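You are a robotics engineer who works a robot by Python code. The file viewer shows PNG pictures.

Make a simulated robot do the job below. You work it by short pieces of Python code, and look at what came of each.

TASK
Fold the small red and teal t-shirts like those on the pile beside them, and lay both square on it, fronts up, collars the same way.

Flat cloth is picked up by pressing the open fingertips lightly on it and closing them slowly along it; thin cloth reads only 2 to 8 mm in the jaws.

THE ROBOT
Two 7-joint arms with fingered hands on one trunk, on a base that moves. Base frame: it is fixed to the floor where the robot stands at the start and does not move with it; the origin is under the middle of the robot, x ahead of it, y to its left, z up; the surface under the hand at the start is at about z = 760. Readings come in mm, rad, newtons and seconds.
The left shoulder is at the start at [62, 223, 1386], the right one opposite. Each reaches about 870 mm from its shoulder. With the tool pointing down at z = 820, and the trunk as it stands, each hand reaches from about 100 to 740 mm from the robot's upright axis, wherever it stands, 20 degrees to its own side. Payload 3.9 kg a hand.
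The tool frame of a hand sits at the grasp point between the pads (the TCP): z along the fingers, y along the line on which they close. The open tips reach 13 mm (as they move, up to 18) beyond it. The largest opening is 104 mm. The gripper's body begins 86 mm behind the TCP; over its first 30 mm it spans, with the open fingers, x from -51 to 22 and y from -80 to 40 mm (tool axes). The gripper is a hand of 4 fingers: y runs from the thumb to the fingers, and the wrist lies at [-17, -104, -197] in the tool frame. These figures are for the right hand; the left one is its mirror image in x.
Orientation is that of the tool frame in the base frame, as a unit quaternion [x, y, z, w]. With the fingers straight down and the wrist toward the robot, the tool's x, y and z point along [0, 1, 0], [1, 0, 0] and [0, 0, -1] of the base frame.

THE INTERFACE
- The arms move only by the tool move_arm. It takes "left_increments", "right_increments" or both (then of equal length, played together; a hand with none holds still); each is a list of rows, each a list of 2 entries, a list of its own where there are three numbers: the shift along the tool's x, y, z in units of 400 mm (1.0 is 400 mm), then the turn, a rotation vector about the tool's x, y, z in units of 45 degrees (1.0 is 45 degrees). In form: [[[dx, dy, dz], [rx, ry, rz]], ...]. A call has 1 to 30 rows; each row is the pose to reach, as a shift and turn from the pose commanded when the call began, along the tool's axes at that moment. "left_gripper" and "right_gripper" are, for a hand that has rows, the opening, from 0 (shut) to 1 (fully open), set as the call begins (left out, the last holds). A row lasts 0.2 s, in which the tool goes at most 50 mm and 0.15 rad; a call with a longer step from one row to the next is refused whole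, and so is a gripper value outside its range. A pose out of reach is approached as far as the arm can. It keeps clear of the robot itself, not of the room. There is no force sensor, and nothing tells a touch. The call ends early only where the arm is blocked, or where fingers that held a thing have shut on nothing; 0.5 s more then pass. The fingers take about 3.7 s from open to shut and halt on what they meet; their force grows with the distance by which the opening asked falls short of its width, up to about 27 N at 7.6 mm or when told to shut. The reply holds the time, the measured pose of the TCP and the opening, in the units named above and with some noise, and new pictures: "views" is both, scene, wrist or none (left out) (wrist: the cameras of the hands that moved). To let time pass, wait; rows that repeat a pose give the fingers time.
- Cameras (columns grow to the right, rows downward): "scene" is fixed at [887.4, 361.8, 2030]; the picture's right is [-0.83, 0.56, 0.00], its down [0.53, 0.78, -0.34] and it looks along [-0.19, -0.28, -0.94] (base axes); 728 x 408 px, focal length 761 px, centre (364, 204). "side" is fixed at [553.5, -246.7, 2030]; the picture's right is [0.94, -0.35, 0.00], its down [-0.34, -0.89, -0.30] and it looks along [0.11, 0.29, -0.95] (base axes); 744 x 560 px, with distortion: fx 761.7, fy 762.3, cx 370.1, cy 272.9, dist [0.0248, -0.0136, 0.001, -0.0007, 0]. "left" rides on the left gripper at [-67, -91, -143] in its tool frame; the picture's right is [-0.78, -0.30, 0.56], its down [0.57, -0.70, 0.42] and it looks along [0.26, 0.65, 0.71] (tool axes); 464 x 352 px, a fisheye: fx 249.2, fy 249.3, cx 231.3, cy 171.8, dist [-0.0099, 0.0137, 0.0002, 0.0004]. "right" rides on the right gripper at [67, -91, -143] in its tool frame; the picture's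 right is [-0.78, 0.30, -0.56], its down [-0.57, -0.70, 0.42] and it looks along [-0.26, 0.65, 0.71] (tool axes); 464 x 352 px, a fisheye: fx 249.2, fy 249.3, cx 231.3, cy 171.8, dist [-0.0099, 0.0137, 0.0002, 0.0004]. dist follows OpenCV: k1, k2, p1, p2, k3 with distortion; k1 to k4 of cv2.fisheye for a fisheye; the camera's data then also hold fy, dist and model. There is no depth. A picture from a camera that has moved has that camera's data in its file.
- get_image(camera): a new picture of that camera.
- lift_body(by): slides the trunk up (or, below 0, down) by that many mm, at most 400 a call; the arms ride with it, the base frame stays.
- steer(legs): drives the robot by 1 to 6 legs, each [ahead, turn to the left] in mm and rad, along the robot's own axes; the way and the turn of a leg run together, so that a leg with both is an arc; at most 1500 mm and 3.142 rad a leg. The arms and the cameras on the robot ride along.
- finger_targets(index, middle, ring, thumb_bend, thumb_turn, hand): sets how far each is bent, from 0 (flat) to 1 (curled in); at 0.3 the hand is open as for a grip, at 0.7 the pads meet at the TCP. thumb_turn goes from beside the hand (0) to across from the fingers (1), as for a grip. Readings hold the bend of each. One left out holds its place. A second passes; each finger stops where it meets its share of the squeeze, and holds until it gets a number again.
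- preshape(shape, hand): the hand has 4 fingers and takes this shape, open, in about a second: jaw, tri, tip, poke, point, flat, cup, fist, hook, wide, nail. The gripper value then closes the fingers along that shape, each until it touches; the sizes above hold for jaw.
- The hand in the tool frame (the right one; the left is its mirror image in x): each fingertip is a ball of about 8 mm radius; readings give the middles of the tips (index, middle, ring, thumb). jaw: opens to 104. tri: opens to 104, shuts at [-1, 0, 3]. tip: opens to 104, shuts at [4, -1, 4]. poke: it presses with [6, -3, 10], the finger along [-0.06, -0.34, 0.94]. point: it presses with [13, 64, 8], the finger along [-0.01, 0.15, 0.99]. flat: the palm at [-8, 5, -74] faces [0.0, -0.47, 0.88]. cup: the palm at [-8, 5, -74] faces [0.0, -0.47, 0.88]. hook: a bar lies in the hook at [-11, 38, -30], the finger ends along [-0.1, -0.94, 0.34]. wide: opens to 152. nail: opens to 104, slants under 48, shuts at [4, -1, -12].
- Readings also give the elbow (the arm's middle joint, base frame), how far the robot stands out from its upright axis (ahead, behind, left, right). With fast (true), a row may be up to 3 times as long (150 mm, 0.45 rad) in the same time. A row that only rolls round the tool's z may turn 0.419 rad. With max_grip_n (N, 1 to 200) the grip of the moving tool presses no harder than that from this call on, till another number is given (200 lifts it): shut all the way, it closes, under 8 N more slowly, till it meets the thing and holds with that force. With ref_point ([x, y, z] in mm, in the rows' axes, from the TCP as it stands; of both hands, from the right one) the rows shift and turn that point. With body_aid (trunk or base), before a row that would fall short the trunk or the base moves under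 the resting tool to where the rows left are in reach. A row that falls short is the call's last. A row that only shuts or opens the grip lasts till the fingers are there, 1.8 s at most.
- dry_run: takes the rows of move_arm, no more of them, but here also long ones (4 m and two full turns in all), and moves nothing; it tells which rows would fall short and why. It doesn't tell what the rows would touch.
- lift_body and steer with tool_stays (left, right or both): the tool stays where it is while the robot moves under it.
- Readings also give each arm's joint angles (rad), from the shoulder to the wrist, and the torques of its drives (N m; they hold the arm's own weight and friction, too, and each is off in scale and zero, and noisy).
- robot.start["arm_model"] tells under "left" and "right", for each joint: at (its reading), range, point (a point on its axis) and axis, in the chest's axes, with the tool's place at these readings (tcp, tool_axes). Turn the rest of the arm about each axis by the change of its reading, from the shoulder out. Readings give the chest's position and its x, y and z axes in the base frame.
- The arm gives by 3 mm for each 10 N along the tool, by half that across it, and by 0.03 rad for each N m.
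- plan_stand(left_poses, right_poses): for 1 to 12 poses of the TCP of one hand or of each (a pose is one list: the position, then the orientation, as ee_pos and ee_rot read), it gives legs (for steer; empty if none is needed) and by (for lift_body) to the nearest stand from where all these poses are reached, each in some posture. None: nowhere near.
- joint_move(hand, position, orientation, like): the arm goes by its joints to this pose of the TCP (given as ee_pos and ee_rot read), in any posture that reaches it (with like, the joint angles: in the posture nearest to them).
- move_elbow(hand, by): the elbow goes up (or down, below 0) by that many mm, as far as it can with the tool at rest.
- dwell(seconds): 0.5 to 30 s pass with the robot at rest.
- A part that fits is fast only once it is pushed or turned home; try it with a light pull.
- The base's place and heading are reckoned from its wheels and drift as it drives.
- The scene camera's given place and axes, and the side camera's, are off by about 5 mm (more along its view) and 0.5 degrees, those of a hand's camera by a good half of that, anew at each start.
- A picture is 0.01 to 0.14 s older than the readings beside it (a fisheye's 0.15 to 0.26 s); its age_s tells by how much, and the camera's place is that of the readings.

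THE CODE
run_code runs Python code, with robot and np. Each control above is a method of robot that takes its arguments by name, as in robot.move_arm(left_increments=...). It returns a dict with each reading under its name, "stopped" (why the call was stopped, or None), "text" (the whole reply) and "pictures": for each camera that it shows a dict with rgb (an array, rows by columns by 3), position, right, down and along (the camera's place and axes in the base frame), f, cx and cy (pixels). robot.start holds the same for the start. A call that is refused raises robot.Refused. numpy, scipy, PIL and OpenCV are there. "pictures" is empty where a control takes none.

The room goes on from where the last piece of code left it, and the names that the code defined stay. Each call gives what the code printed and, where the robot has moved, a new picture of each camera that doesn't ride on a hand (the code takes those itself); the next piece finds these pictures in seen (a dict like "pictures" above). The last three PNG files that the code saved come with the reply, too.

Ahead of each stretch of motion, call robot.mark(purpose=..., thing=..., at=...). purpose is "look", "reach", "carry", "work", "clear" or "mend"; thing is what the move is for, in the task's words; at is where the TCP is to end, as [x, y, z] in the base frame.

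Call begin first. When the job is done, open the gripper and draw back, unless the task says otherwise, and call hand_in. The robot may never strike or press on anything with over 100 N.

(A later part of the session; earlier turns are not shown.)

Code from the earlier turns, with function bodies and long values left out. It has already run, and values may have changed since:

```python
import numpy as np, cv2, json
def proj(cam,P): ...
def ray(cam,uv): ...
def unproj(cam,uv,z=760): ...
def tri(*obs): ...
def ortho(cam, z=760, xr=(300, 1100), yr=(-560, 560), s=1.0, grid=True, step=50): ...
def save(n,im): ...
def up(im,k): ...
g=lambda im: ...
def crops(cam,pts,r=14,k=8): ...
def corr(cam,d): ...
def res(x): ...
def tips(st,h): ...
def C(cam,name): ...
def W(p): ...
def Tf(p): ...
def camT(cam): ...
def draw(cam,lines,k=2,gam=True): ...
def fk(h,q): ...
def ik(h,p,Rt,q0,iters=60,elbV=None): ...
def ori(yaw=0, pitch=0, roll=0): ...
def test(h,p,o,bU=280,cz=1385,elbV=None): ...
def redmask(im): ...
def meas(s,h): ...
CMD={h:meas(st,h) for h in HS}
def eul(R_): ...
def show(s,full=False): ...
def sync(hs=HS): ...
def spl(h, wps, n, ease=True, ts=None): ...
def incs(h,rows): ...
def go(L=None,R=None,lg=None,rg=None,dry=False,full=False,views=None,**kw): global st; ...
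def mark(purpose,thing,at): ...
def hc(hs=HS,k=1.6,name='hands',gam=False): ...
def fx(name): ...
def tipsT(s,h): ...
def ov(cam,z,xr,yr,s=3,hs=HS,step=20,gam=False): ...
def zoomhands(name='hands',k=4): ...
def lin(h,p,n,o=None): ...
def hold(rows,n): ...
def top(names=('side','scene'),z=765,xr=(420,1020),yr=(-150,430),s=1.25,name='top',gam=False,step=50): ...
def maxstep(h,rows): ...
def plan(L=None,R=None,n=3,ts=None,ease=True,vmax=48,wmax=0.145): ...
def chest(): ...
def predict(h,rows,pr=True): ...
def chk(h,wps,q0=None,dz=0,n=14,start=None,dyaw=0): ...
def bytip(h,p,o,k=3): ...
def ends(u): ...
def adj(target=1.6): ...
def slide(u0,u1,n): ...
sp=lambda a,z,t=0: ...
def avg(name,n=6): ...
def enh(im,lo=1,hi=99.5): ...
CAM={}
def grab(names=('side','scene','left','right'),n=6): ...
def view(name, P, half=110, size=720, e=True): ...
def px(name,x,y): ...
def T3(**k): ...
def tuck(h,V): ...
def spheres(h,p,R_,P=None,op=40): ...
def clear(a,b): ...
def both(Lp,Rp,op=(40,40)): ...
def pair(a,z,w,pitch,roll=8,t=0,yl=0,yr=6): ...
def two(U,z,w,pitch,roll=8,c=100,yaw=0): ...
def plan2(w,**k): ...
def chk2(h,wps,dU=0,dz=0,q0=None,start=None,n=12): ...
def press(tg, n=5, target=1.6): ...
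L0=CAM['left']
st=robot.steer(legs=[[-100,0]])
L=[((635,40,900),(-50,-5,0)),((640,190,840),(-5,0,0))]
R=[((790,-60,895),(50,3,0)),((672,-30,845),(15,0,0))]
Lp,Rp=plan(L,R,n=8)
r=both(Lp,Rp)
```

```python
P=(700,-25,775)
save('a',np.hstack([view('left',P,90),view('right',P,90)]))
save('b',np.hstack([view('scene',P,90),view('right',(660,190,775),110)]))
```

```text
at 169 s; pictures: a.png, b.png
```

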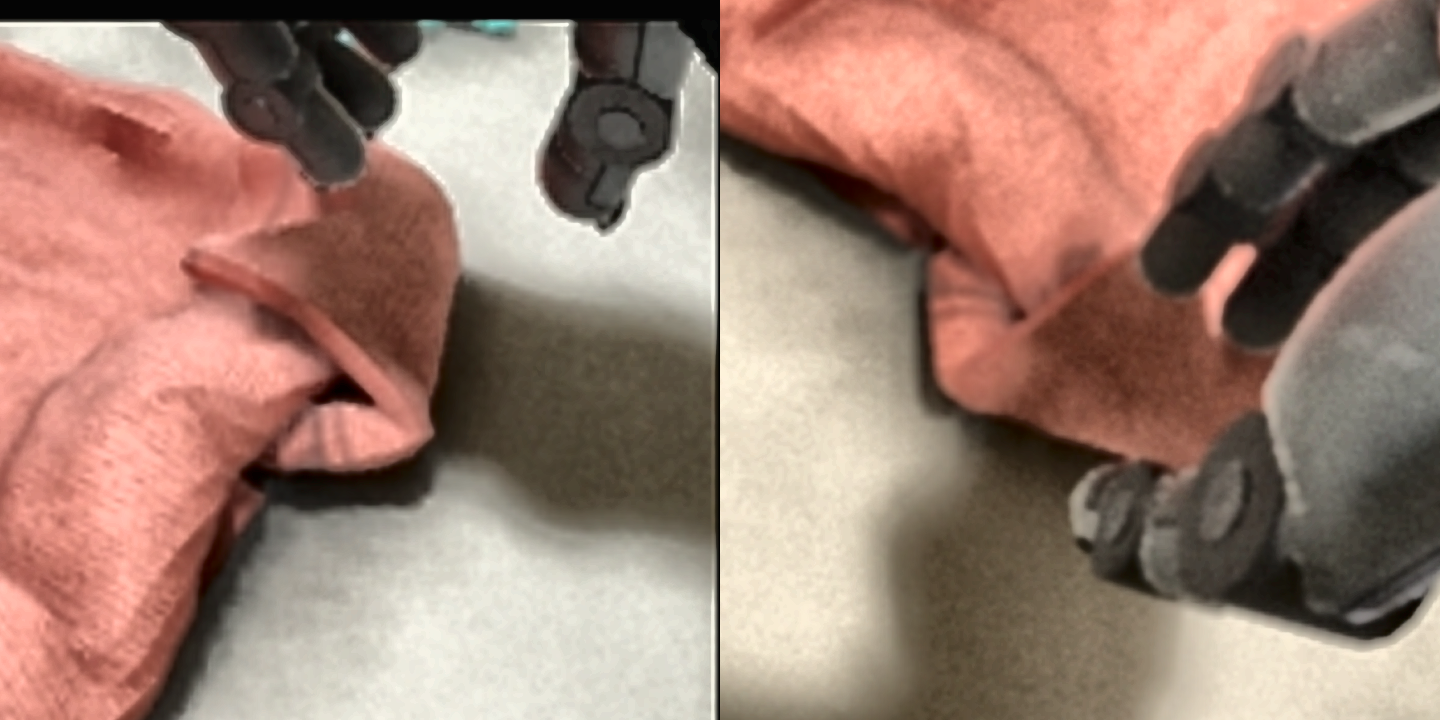

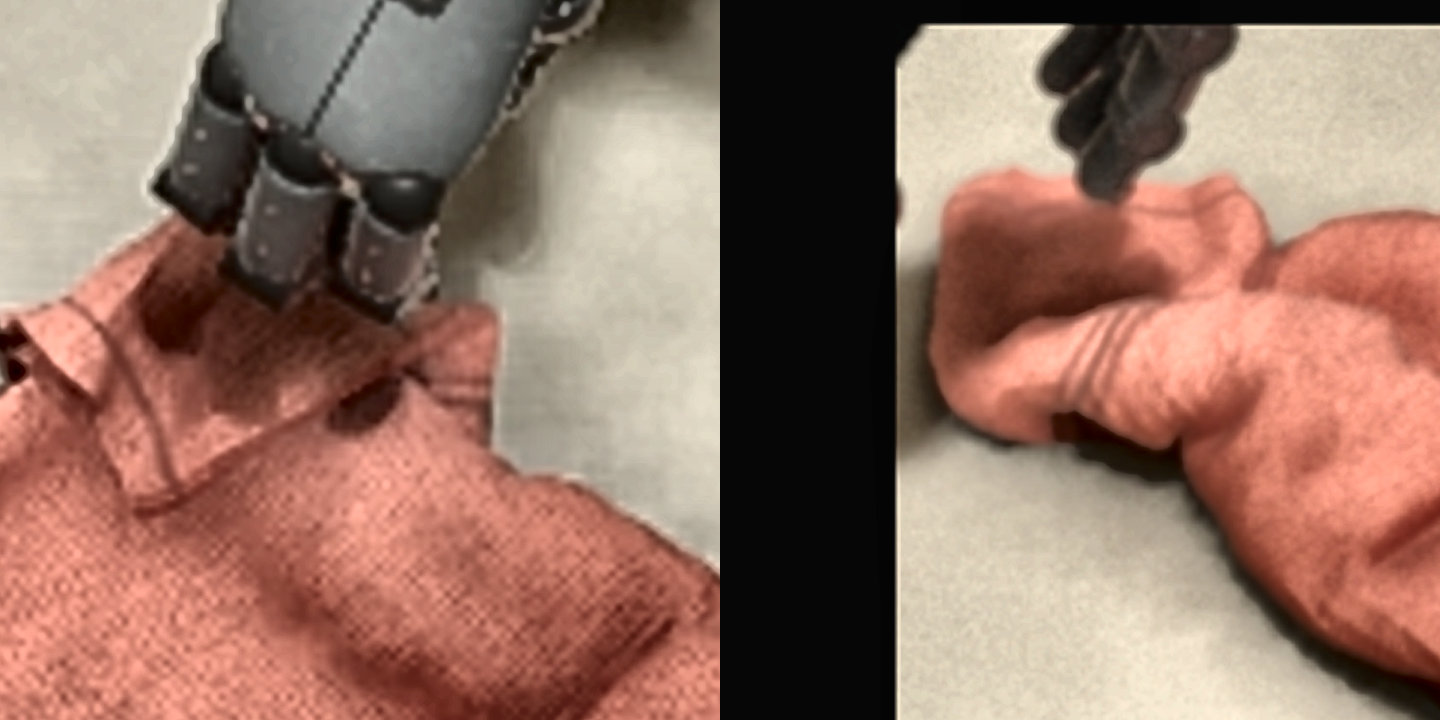

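```python
P=(700,-25,775)
for c in ('left','right','scene'): view(c,P,90)
print('tip',T3(left=(432,432),right=(968,405),scene=(495,308)))
print('cuff corner',T3(left=(188,258),scene=(140,510)))
print('seam',T3(left=(330,462),right=(935,300),scene=(490,385)))
print('pocket',T3(left=(345,378),right=(1022,318),scene=(395,372)))
print('body/triangle',T3(left=(250,468),right=(940,245),scene=(490,450)))
# edge line by two planes
def onplane(c1,a,b,c2,pts):
    o,d1=ray(*px(c1,*a));_,d2=ray(*px(c1,*b));n=np.cross(d1,d2)
    out=[]
    for p in pts:
        o2,d=ray(*px(c2,*p));out.append(o2+d*((o-o2)@n)/(d@n))
    return np.round(out,1)
print(onplane('scene',(150,500),(400,355),'left',[(230,270),(290,305),(340,345),(390,395)]))
```

```text
tip (array([666.89 , -11.486, 782.535]), array([1.1, 1.3, 0.5]))
cuff corner (array([765.786, -32.335, 770.971]), array([0.6, 0.6]))
seam (array([680.586,   6.899, 780.673]), array([1. , 3.9, 4.5]))
pocket (array([694.901, -12.065, 780.452]), array([1.8, 5.4, 4. ]))
body/triangle (array([692.423,  18.006, 780.084]), array([2.8, 2.1, 3.3]))
[[744.3 -27.9 779.2]
 [716.7 -21.2 786. ]
 [698.8 -18.  785.5]
 [683.5 -16.5 780.4]]
at 169 s; pictures: none, as the robot has not moved
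```

```python
oL=(-20,0,0);oR=(-25,0,0)
pL=bytip('left',(626,222,769),oL,3);pR=bytip('right',(685,-5,771),oR,0)
pL[2]=772.5;pR[2]=776
print(pL,pR)
Lp,Rp=plan([(pL+[0,0,22],oL),(pL,oL)],[(pR+[0,0,25],oR),(pR,oR)],n=6);r=both(Lp,Rp);print(r)
if r[0]>10 and r[1]>10 and r[2]>10 and r[3]<2:
    mark('reach','red t-shirt shoulders',pR)
    go(Lp,Rp)
    grab(('left','right'),n=3)
    print(tipsT(st,'left').round(),tipsT(st,'right').round())
    save('a',np.hstack([view('left',pL,80),view('right',pR,80)]))
    save('b',np.hstack([view('right',pL,100),view('left',pR,100)]))
```

```text
[651.85 211.74 772.5 ] [658.901  -2.76  776.   ]
left 11 rows; max err 0.0 0.00 outer elbow [ 258.  332. 1162.] outer wrist [560. 263. 973.] end q [-0.25  0.41 -0.55  1.47  0.12 -0.41  0.19]
right 11 rows; max err 0.0 0.00 outer elbow [ 299. -255. 1136.] outer wrist [ 573.  -67. 1041.] end q [-0.11 -0.17 -0.69  0.98 -1.02 -0.93  1.68]
hands 56 (row 10) left wall 57 right wall 114 lowest body z 790
(np.float64(55.643600264008086), np.float64(57.44543713774988), np.float64(113.70050993031506), np.float64(0.026490270526026784))
t 172.2 stopped None chest z 1423.6
left [651.3 211.8 773.3] [-20.1  -0.    0.3] d [-0.6  0.   0.8] open 39.5 elb [ 270.  321. 1155.] bend [0.55, 0.55, 0.54, 0.54, 1.0]
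right [658.7  -2.5 776.5] [-24.9   0.3   0.2] d [-0.2  0.2  0.5] open 34.0 elb [ 351. -197. 1135.] bend [0.58, 0.57, 0.57, 0.57, 1.0]
[[674. 194. 770.]
 [680. 213. 769.]
 [689. 232. 773.]
 [625. 222. 771.]] [[685.  -5. 772.]
 [676. -23. 772.]
 [668. -42. 776.]
 [636.   7. 773.]]
at 172 s; pictures: scene, side, a.png, b.png
```

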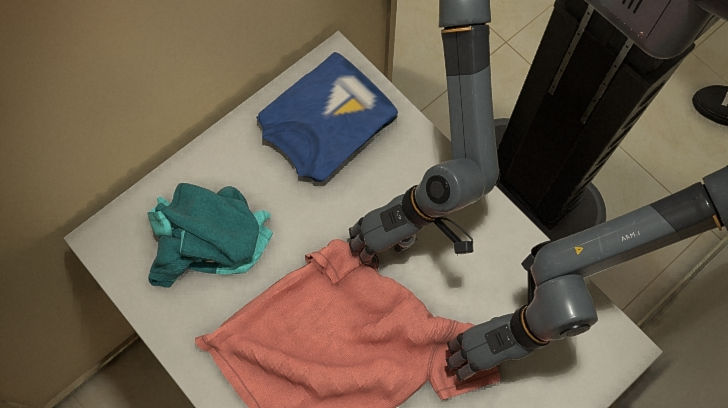

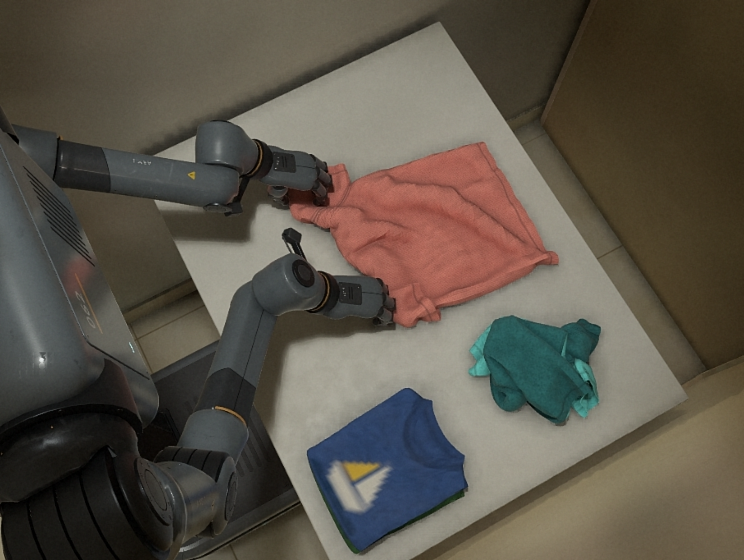

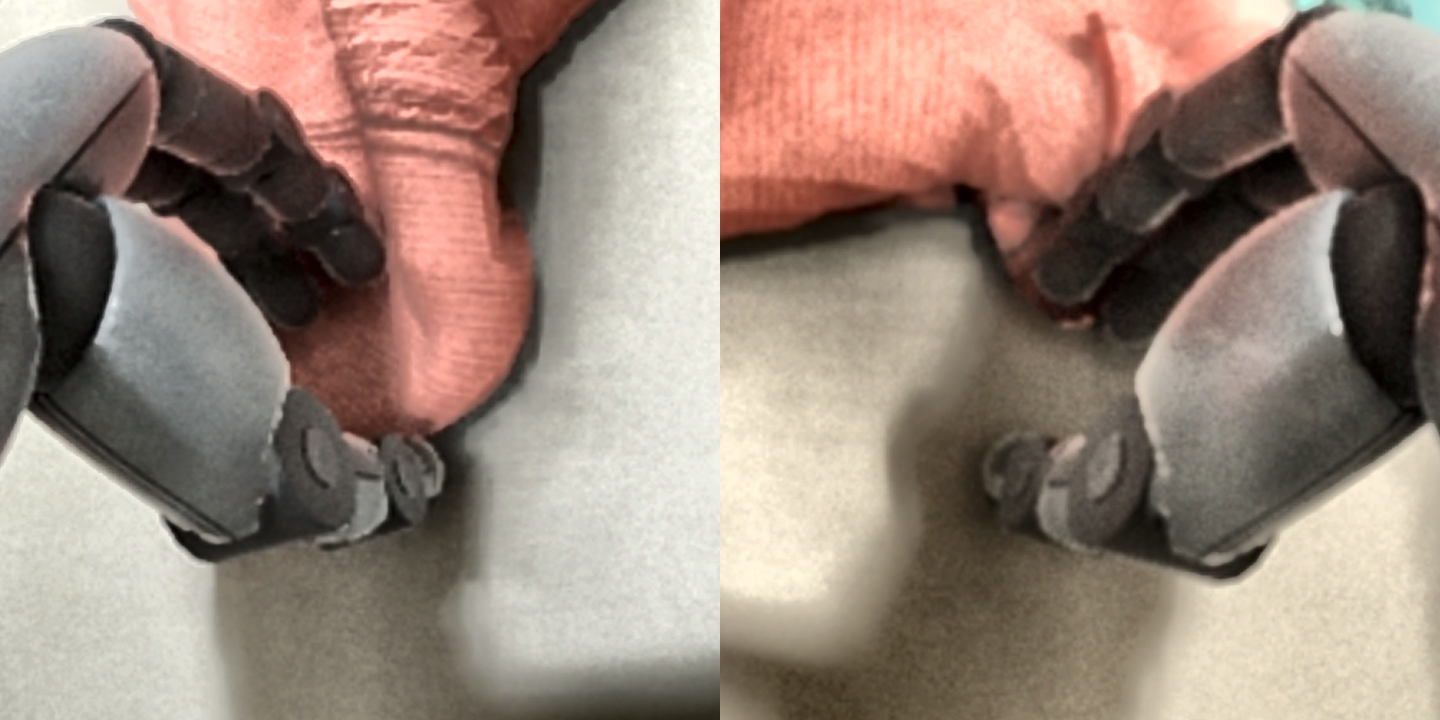

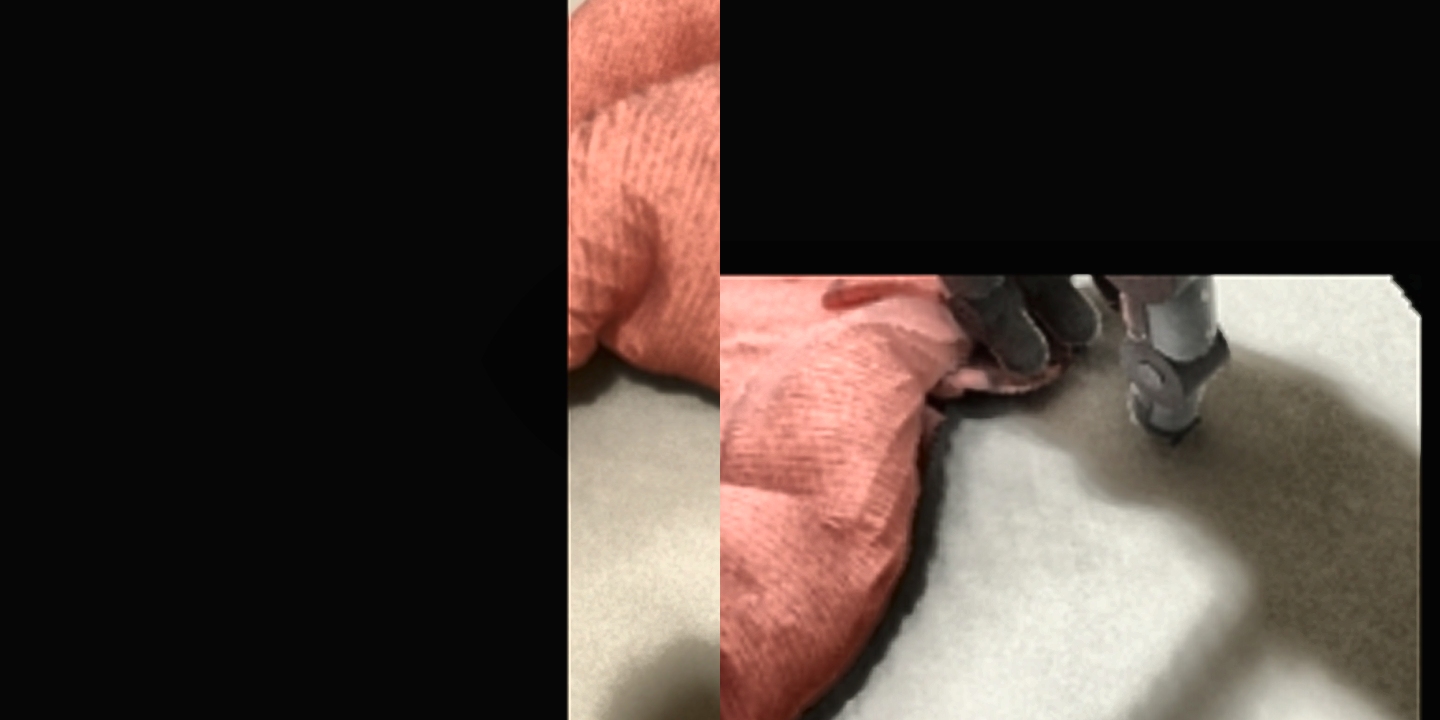

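```python
dL=ori(*oL)[:,1]
pL2=CMD['left'][0]+dL*16;pL2[2]=771.8
Lp=hold(lin('left',pL2,6),3)
p0=CMD['right'][0].copy();p0[2]=773.0
Rp=[(p0,ori(*oR))]+[(p0+np.array([-50,-28,-0.5])*u,ori(*oR)) for u in (0.08,0.22,0.38,0.55,0.72,0.87,0.96,1)]
print(both(Lp,Rp))
mark('work','red t-shirt: pinch left shoulder, draw out right shoulder',Rp[-1][0])
go(Lp,Rp,lg=0,full=True)
grab(n=3);pR=CMD['right'][0]
save('a',np.hstack([view('left',pL,80),view('right',pR+[15,0,0],90)]))
save('b',np.hstack([view('scene',(650,50,770),200),view('side',(650,50,770),200)]))
```

```text
left 9 rows; max err 0.0 0.00 outer elbow [ 273.  321. 1155.] outer wrist [562. 262. 969.] end q [-0.2   0.39 -0.55  1.43  0.13 -0.42  0.19]
right 9 rows; max err 0.0 0.00 outer elbow [ 309. -229. 1134.] outer wrist [507.  -2. 969.] end q [-0.12  0.11 -1.    1.18 -0.79 -1.07  1.82]
hands 48 (row 3) left wall 68 right wall 140 lowest body z 789
(np.float64(48.070570267804726), np.float64(67.86277226138913), np.float64(139.8476999961926), np.float64(0.010805131154353657))
t 174.6 stopped None chest z 1423.6
left [666.2 206.4 772.9] [-20.1  -0.2   0.3] d [-0.7  0.2  1.1] open 0.0 elb [ 284.  317. 1152.] bend [0.71, 0.71, 0.72, 0.7, 1.0]
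   tips [[-6.5, 1.2, 4.0], [11.4, 2.2, 3.7], [29.8, -0.1, 1.0], [0.9, -9.3, 2.5]] tq [3.94, 2.63, 2.58, 6.05, -0.67, 0.42, -0.02] q [-0.209, 0.389, -0.552, 1.442, 0.119, -0.433, 0.187]
right [609.2 -30.  774.3] [-24.9   0.4   0.1] d [0.3 0.8 1.8] open 34.8 elb [ 307. -229. 1134.] bend [0.58, 0.57, 0.57, 0.56, 1.0]
   tips [[9.0, 24.6, 4.2], [-11.2, 24.1, 4.3], [-32.1, 25.5, 0.1], [-0.1, -26.5, 2.8]] tq [1.7, -3.9, 0.05, 5.61, -0.59, -0.26, -0.13] q [-0.131, 0.105, -0.991, 1.19, -0.81, -1.066, 1.822]
at 175 s; pictures: scene, side, a.png, b.png
```

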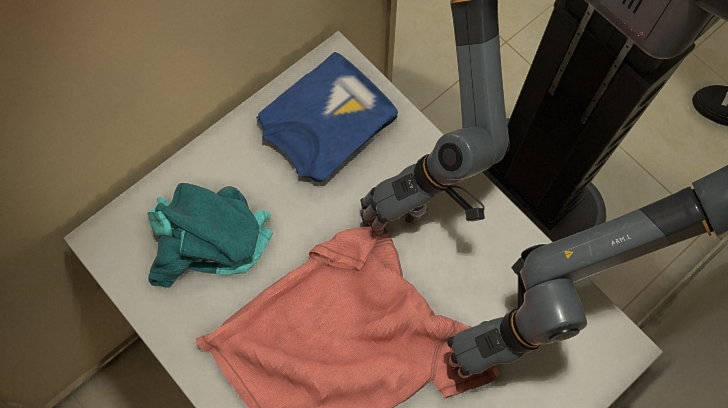

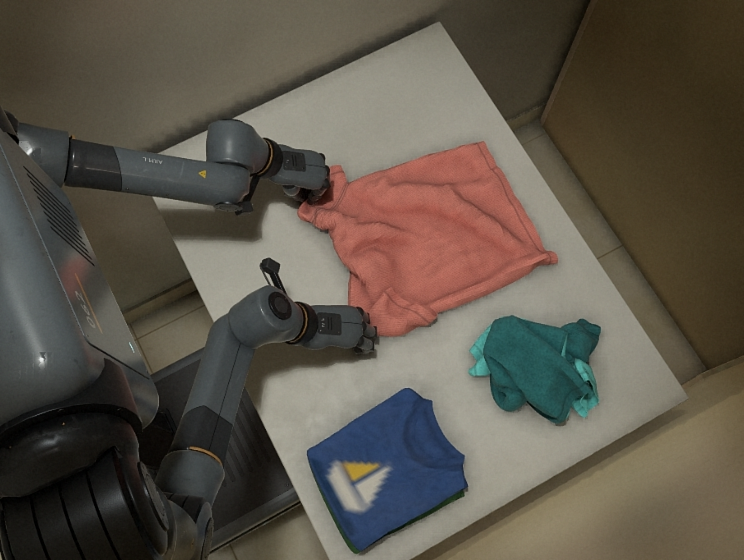

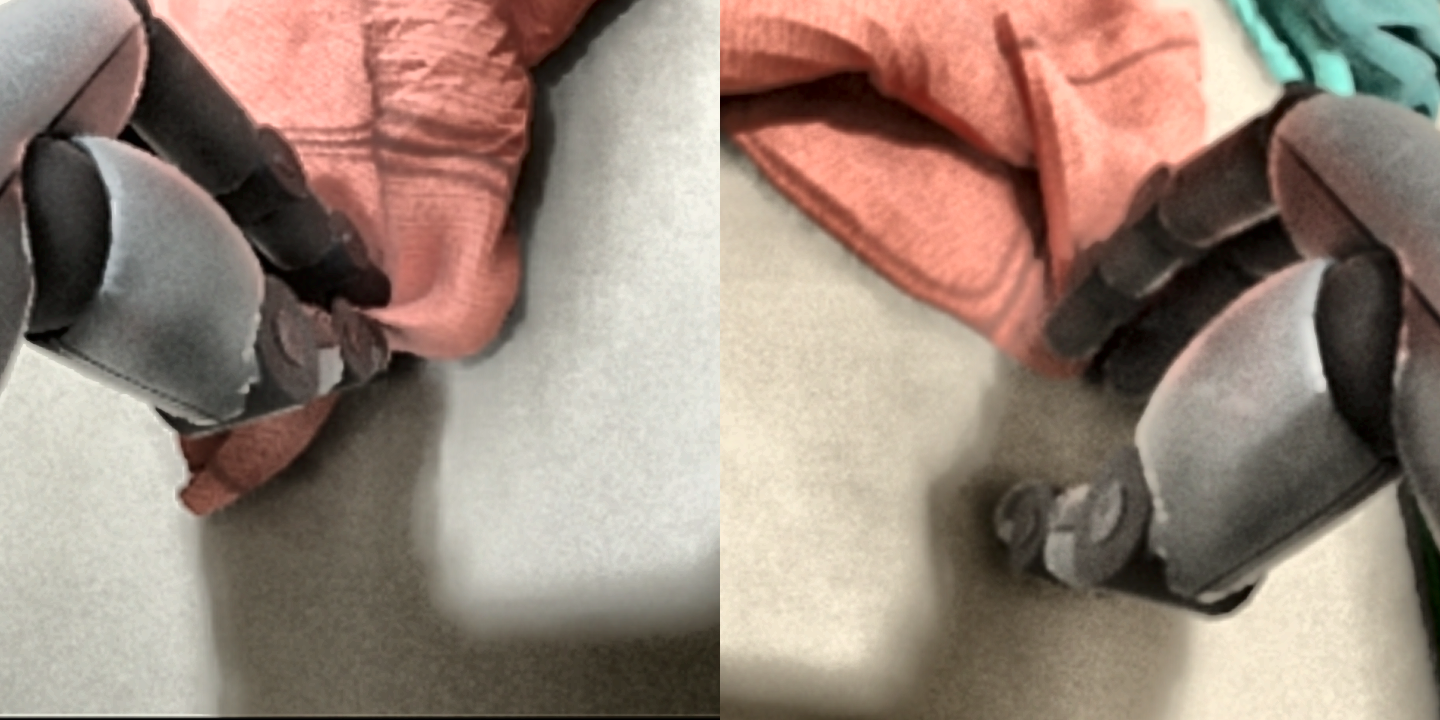

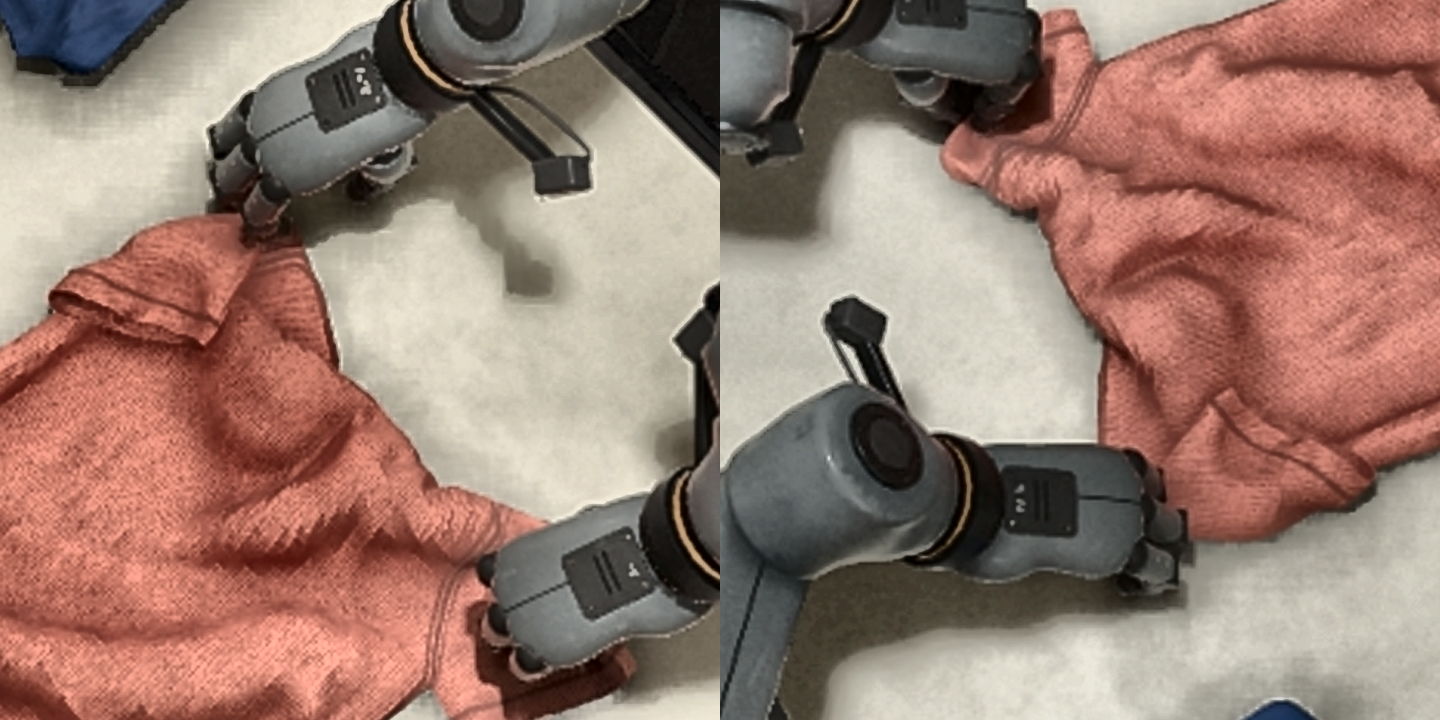

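```python
save('a',np.hstack([enh(ov(CAM[c],768,(570,770),(-110,90),s=3.5)) for c in ('right','scene')]))
```

```text
at 175 s; pictures: a.png
```

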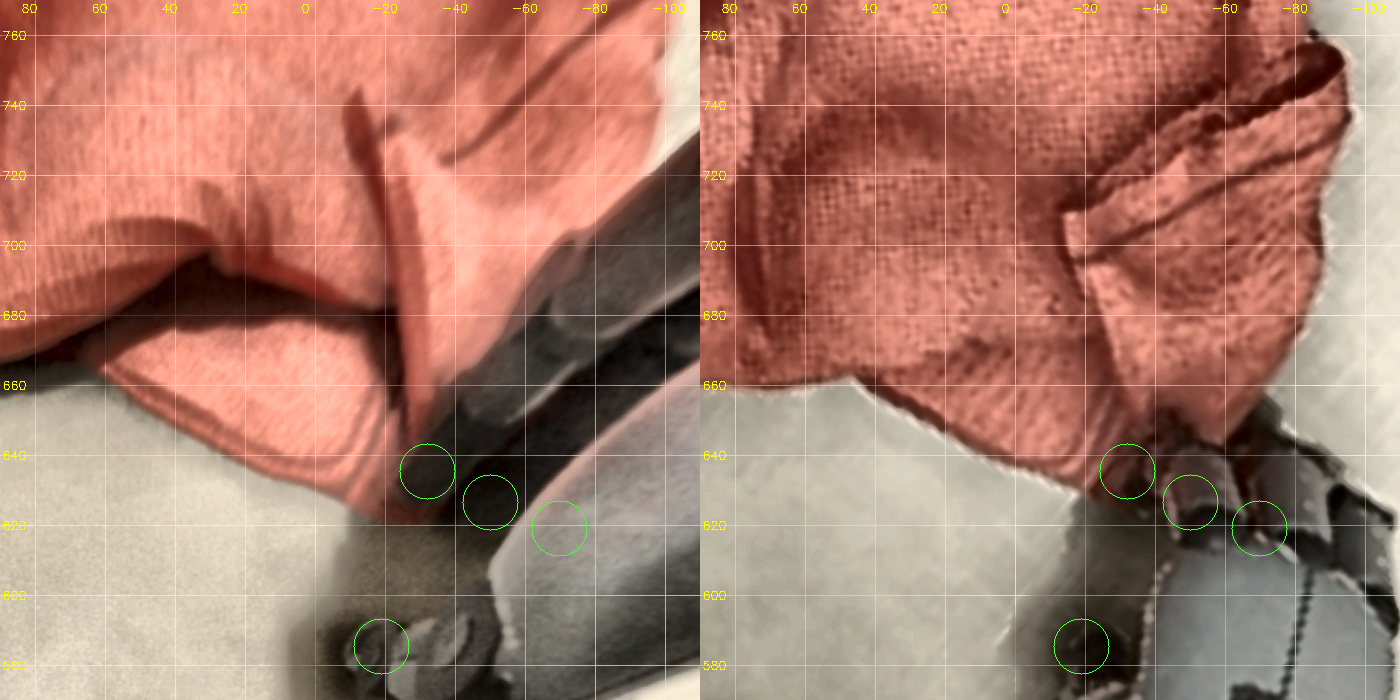

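```python
pR=bytip('right',(661,-3,769),oR,0);pR[2]=772.0
p0=CMD['right'][0]
Lp,Rp=plan(None,[(p0+[0,3,13],oR),(pR+[-10,2,13],oR),(pR+[0,0,8],oR),(pR,oR)],n=7)
print(both(None,Rp))
mark('reach','red t-shirt right shoulder',pR)
go(None,Rp)
grab(('right',),n=3);im1=view('right',pR+[15,0,0],90)
print(tipsT(st,'right').round());save('a',im1)
```

```text
left 1 rows; max err 0.0 0.00 outer elbow [ 284.  317. 1152.] outer wrist [575. 258. 968.] end q [-0.21  0.39 -0.55  1.43  0.13 -0.43  0.19]
right 7 rows; max err 0.0 0.00 outer elbow [ 302. -230. 1134.] outer wrist [507.  -1. 974.] end q [-0.04  0.   -0.98  1.05 -0.78 -1.07  1.82]
hands 30 (row 3) left wall 72 right wall 139 lowest body z 789
(np.float64(30.396693604226684), np.float64(71.55775277760875), np.float64(139.36585150051744), np.float64(0.019917626602778928))
t 176.6 stopped None chest z 1424.0
left [666.  206.3 773.1] [-20.1  -0.    0.3] d [-0.9  0.1  1.3] open 0.0 elb [ 284.  317. 1152.] bend [0.7, 0.71, 0.72, 0.7, 1.0]
right [635.   -0.5 774.3] [-25.    0.5   0.2] d [0.1 0.3 2.3] open 34.8 elb [ 336. -202. 1134.] bend [0.58, 0.58, 0.57, 0.56, 1.0]
[[660.  -2. 770.]
 [652. -20. 772.]
 [645. -40. 774.]
 [611.  11. 771.]]
at 177 s; pictures: scene, side, a.png
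```

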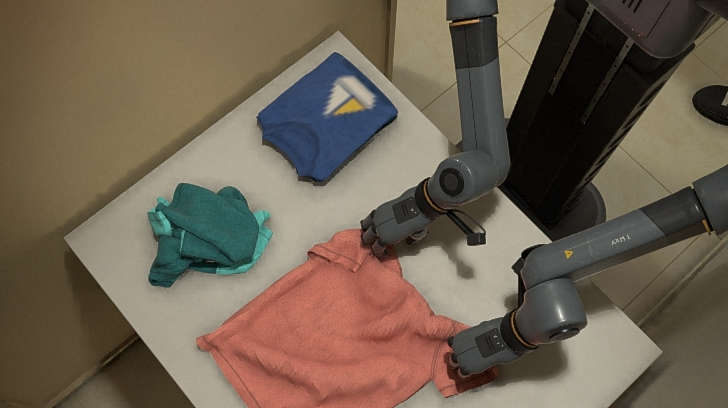

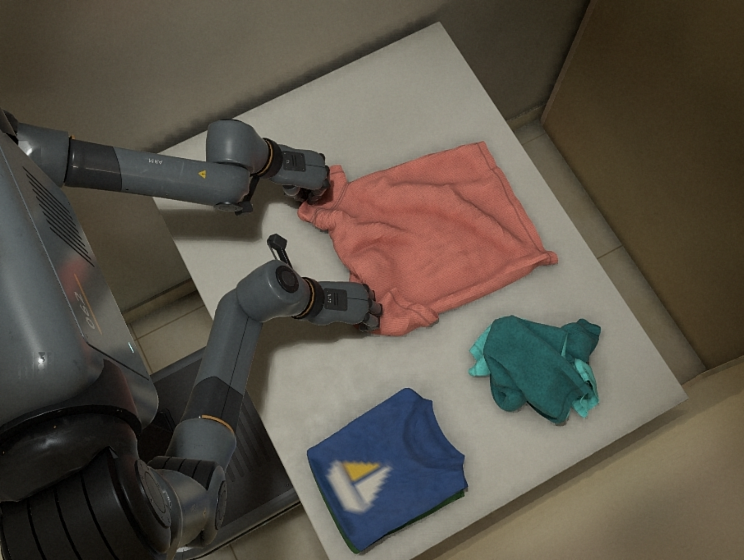

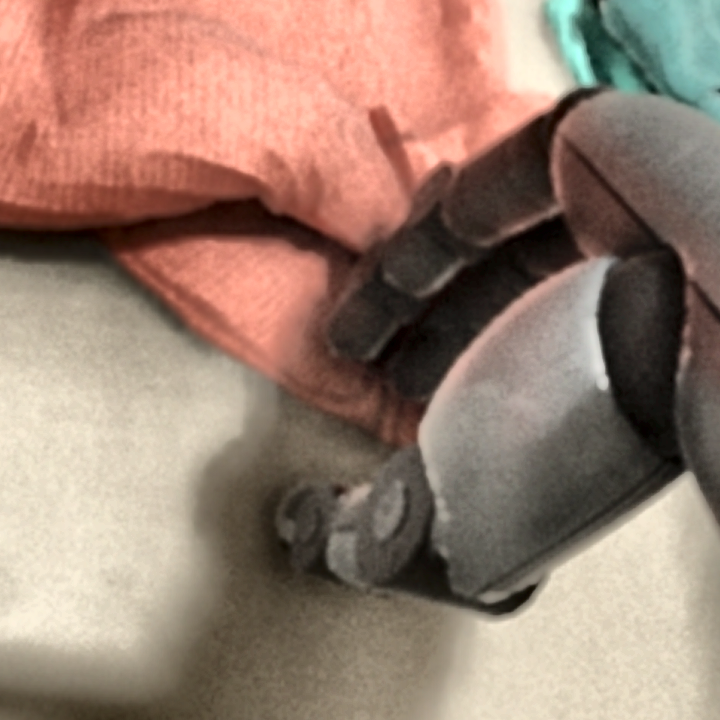

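```python
dR=ori(*oR)[:,1]
pR2=CMD['right'][0]+dR*13;pR2[2]=772.0
mark('work','red t-shirt: pinch right shoulder',pR2)
go(None,hold(lin('right',pR2,6),2),rg=0,full=True)
L=[((660,225,830),(-10,5,0)),((670,245,900),(0,10,0))]
R=[((645,-25,830),(-15,5,0)),((670,-65,900),(0,10,0))]
Lp,Rp=plan(L,R,n=7);r=both(Lp,Rp,(0,0));print(r)
mark('mend','red t-shirt: hang it by the shoulders',(670,-65,900))
go(Lp,Rp,full=True)
hc()
```

```text
t 178.8 stopped None chest z 1423.9
left [666.1 206.4 773.1] [-20.1  -0.2   0.3] d [-0.8  0.2  1.3] open 0.0 elb [ 284.  317. 1152.] bend [0.7, 0.71, 0.72, 0.7, 1.0]
   tips [[-6.9, 1.9, 4.6], [10.4, 1.3, 5.8], [29.8, -0.1, 1.0], [0.9, -9.3, 2.5]] tq [4.32, 2.36, 2.69, 5.79, -0.71, 0.51, 0.0] q [-0.208, 0.389, -0.552, 1.44, 0.119, -0.433, 0.187]
right [647.4  -5.7 775.2] [-24.9   0.2   0. ] d [0.7 0.5 3.2] open 0.0 elb [ 343. -201. 1134.] bend [0.7, 0.71, 0.72, 0.7, 1.0]
   tips [[6.8, 3.6, 4.1], [-10.9, 1.1, 4.5], [-27.9, 0.4, 0.0], [-1.1, -6.9, 3.3]] tq [2.46, -6.43, -0.34, 5.4, -0.22, -0.04, -0.09] q [-0.01, 0.01, -0.977, 1.051, -0.754, -1.068, 1.808]
left 7 rows; max err 0.0 0.00 outer elbow [ 276.  315. 1153.] outer wrist [ 538.  263. 1032.] end q [-0.51  0.2  -0.3   1.89 -0.2  -0.56  0.36]
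right 7 rows; max err 0.0 0.00 outer elbow [ 309. -331. 1155.] outer wrist [ 533.  -82. 1075.] end q [-0.12  0.47 -0.98  1.74 -0.68 -0.95  1.37]
hands 42 (row 0) left wall 74 right wall 38 lowest body z 796
(np.float64(42.4144011283249), np.float64(73.51416253541828), np.float64(37.6497234133426), np.float64(0.01950772893598496))
t 180.8 stopped None chest z 1423.2
left [669.5 245.6 900.3] [-0.1  9.9  0. ] d [-0.5  0.6  0.3] open 0.0 elb [ 197.  265. 1163.] bend [0.7, 0.71, 0.72, 0.7, 1.0]
   tips [[-7.0, 0.5, 4.2], [11.5, 1.9, 4.2], [29.8, -0.1, 1.0], [2.5, -9.4, 3.3]] tq [2.37, 1.3, 1.5, 7.96, -0.96, 0.92, 0.01] q [-0.513, 0.208, -0.304, 1.892, -0.194, -0.56, 0.354]
right [669.9 -64.9 901.2] [-0.2 10.1  0.2] d [-0.1  0.1  1.2] open 0.0 elb [ 309. -332. 1154.] bend [0.7, 0.71, 0.71, 0.7, 1.0]
   tips [[6.7, 5.0, 4.4], [-10.9, 3.5, 3.9], [-30.3, 3.7, -0.1], [-0.8, -5.2, 1.5]] tq [3.71, -1.16, 3.09, 7.54, -1.49, 0.27, 0.02] q [-0.124, 0.469, -0.981, 1.751, -0.684, -0.949, 1.372]
at 181 s; pictures: scene, side, hands.png
```

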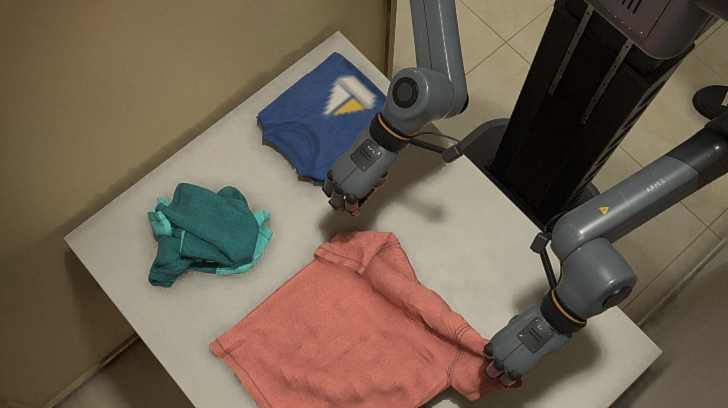

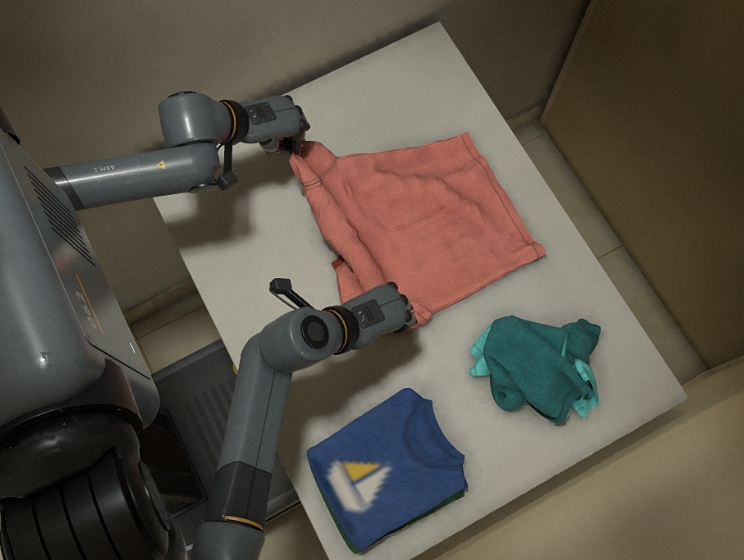

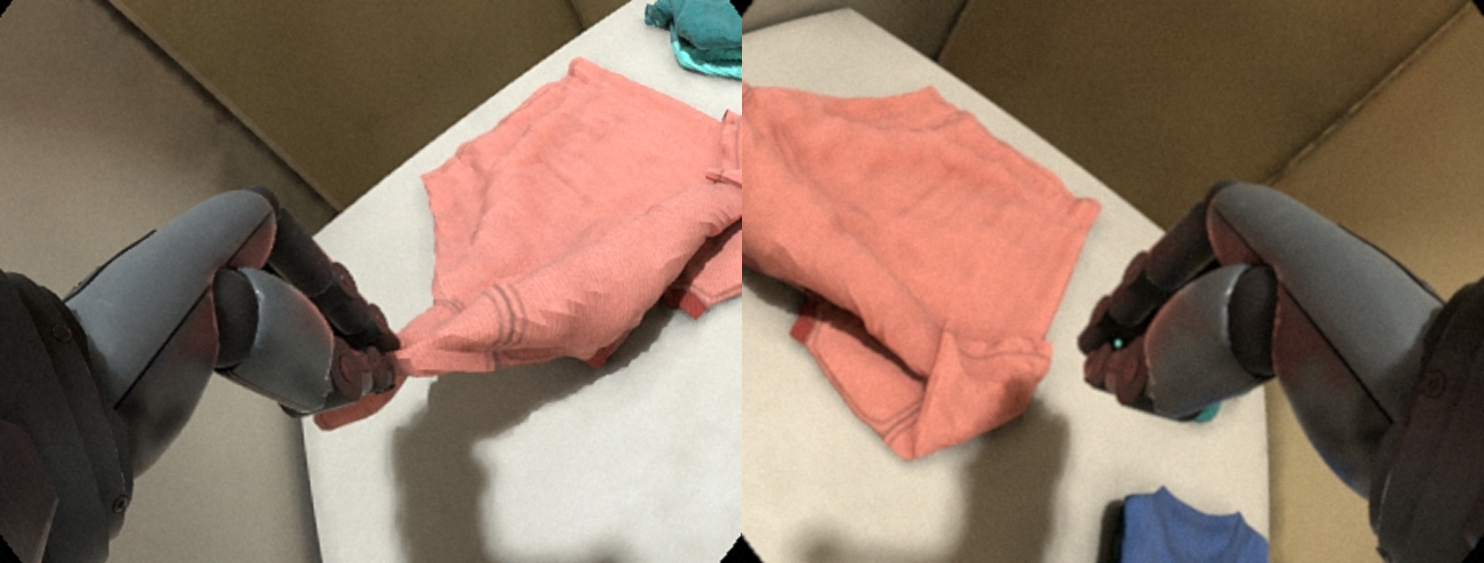

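```python
grab(n=3)
save('a',np.hstack([enh(ov(CAM[c],768,(560,780),(-100,120),s=3.2,hs=())) for c in ('right','scene')]))
top(z=768,xr=(560,1020),yr=(-130,320),s=1.55)
```

```text
at 181 s; pictures: a.png, top.png
```

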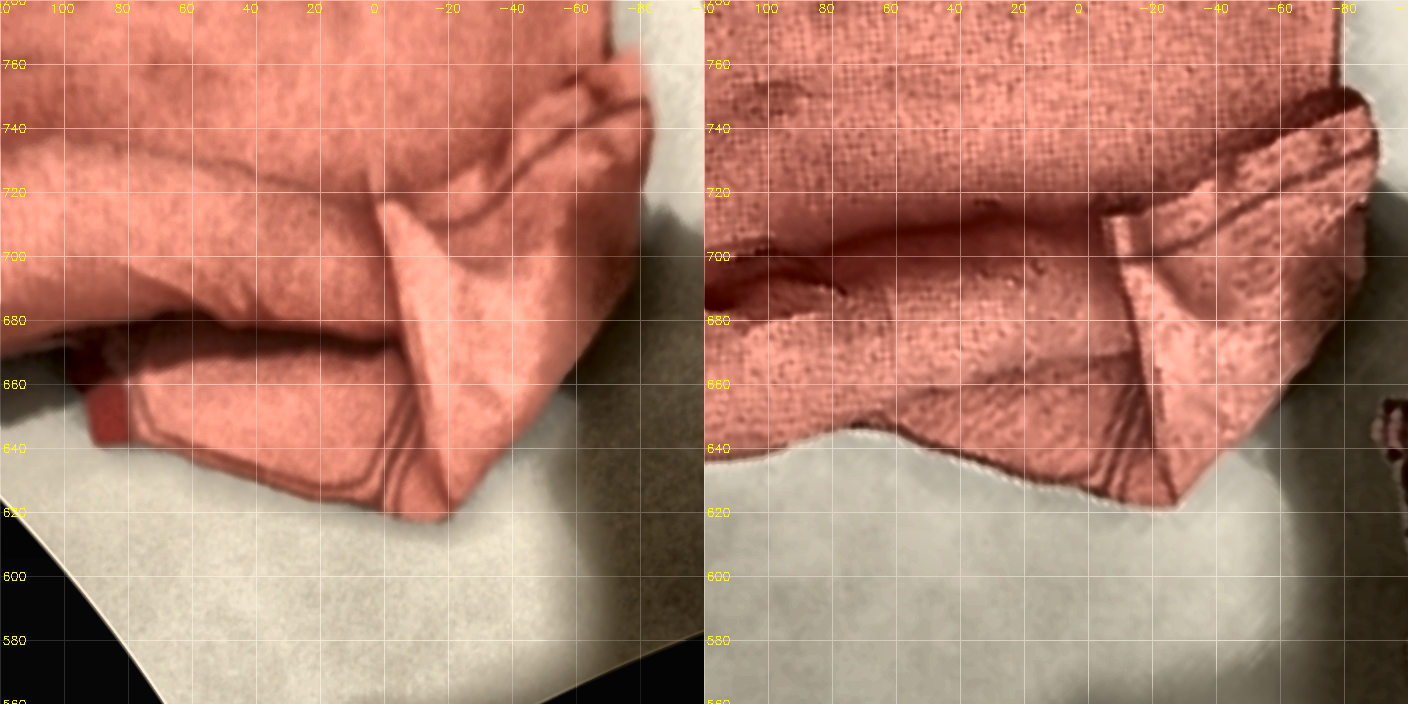

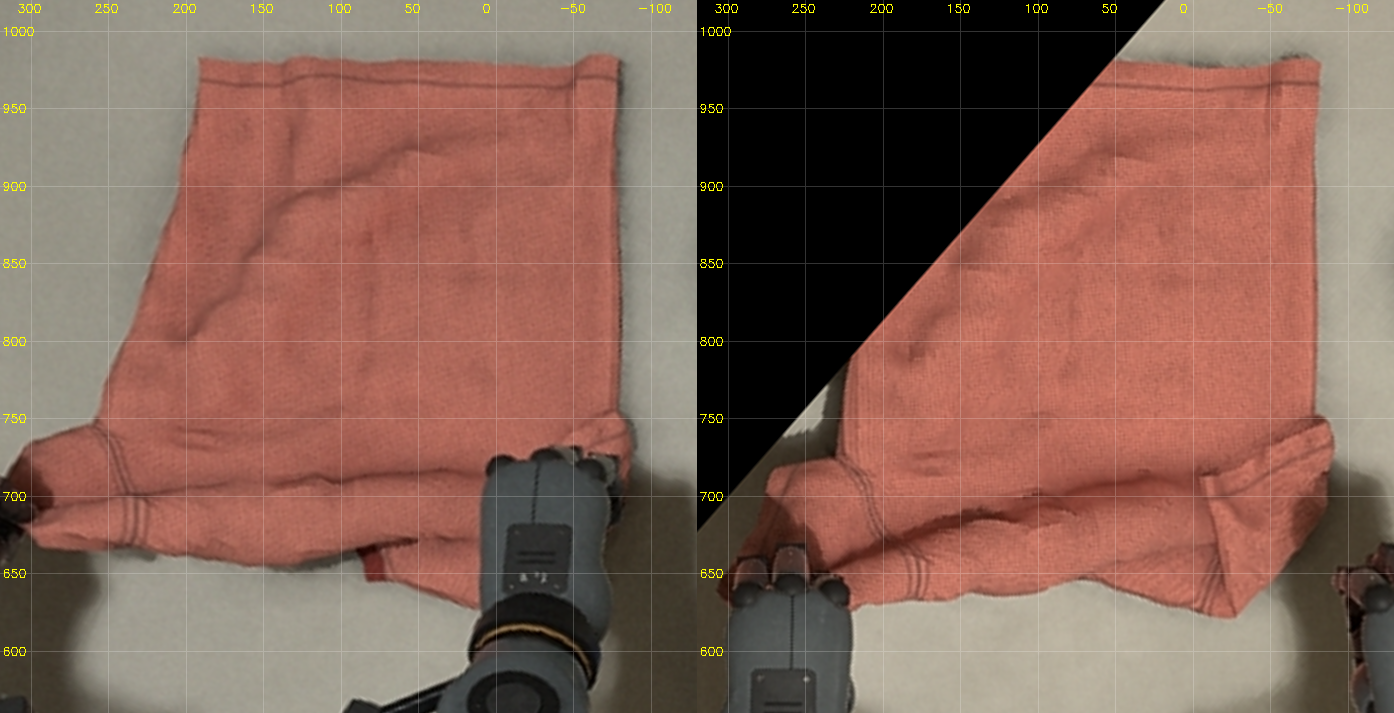

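```python
oR=(-12,2,0)
pR=np.array([632,15,0])+ori(*oR)[:,1]*23;pR[2]=773
Lp,Rp=plan(None,[((640,-25,850),(-6,6,0)),(pR+[-24,3,20],oR),(pR+[-3,0,9],oR),(pR,oR)],n=9)
print(pR,both(None,Rp))
mark('mend','red t-shirt right shoulder: pinch again',pR)
go(None,Rp,rg=0.29,full=True)
grab(('right','left'),n=3)
print(tipsT(st,'right').round());save('a',np.hstack([view('right',pR+[10,0,0],80),view('left',pR,110)]))
```

```text
left 1 rows; max err 0.0 0.00 outer elbow [ 198.  264. 1163.] outer wrist [ 533.  262. 1076.] end q [-0.51  0.2  -0.3   1.89 -0.2  -0.56  0.36]
right 9 rows; max err 0.0 0.00 outer elbow [ 308. -327. 1153.] outer wrist [ 530.  -76. 1072.] end q [ 0.02  0.06 -1.03  1.05 -0.77 -0.94  1.71]
hands 69 (row 5) left wall 125 right wall 42 lowest body z 789
[654.484  10.221 773.   ] (np.float64(69.24450788483013), np.float64(125.31966762986082), np.float64(42.0157622122278), np.float64(0.004815002064123943))
t 183.7 stopped None chest z 1423.9
left [669.2 245.3 900.4] [-0.1  9.9  0. ] d [-0.8  0.3  0.4] open 0.0 elb [ 197.  265. 1163.] bend [0.7, 0.71, 0.72, 0.7, 1.0]
   tips [[-7.0, 0.5, 4.2], [11.5, 1.9, 4.2], [29.8, -0.1, 1.0], [2.5, -9.4, 3.3]] tq [2.34, 1.46, 1.53, 8.21, -0.95, 0.85, 0.04] q [-0.511, 0.208, -0.304, 1.89, -0.194, -0.559, 0.354]
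right [654.   10.8 774.6] [-12.2   2.1  -0.1] d [-0.5  0.6  1.6] open 29.4 elb [ 350. -213. 1134.] bend [0.58, 0.58, 0.59, 0.58, 1.0]
   tips [[8.0, 23.1, 4.5], [-10.4, 22.8, 3.6], [-31.5, 23.0, 0.5], [0.0, -24.6, 2.9]] tq [4.23, -6.49, 0.29, 5.93, -0.9, 0.24, 0.0] q [0.016, 0.052, -1.028, 1.052, -0.777, -0.944, 1.71]
[[678.  14. 771.]
 [674.  -4. 772.]
 [670. -25. 775.]
 [630.  16. 771.]]
at 184 s; pictures: scene, side, a.png
```

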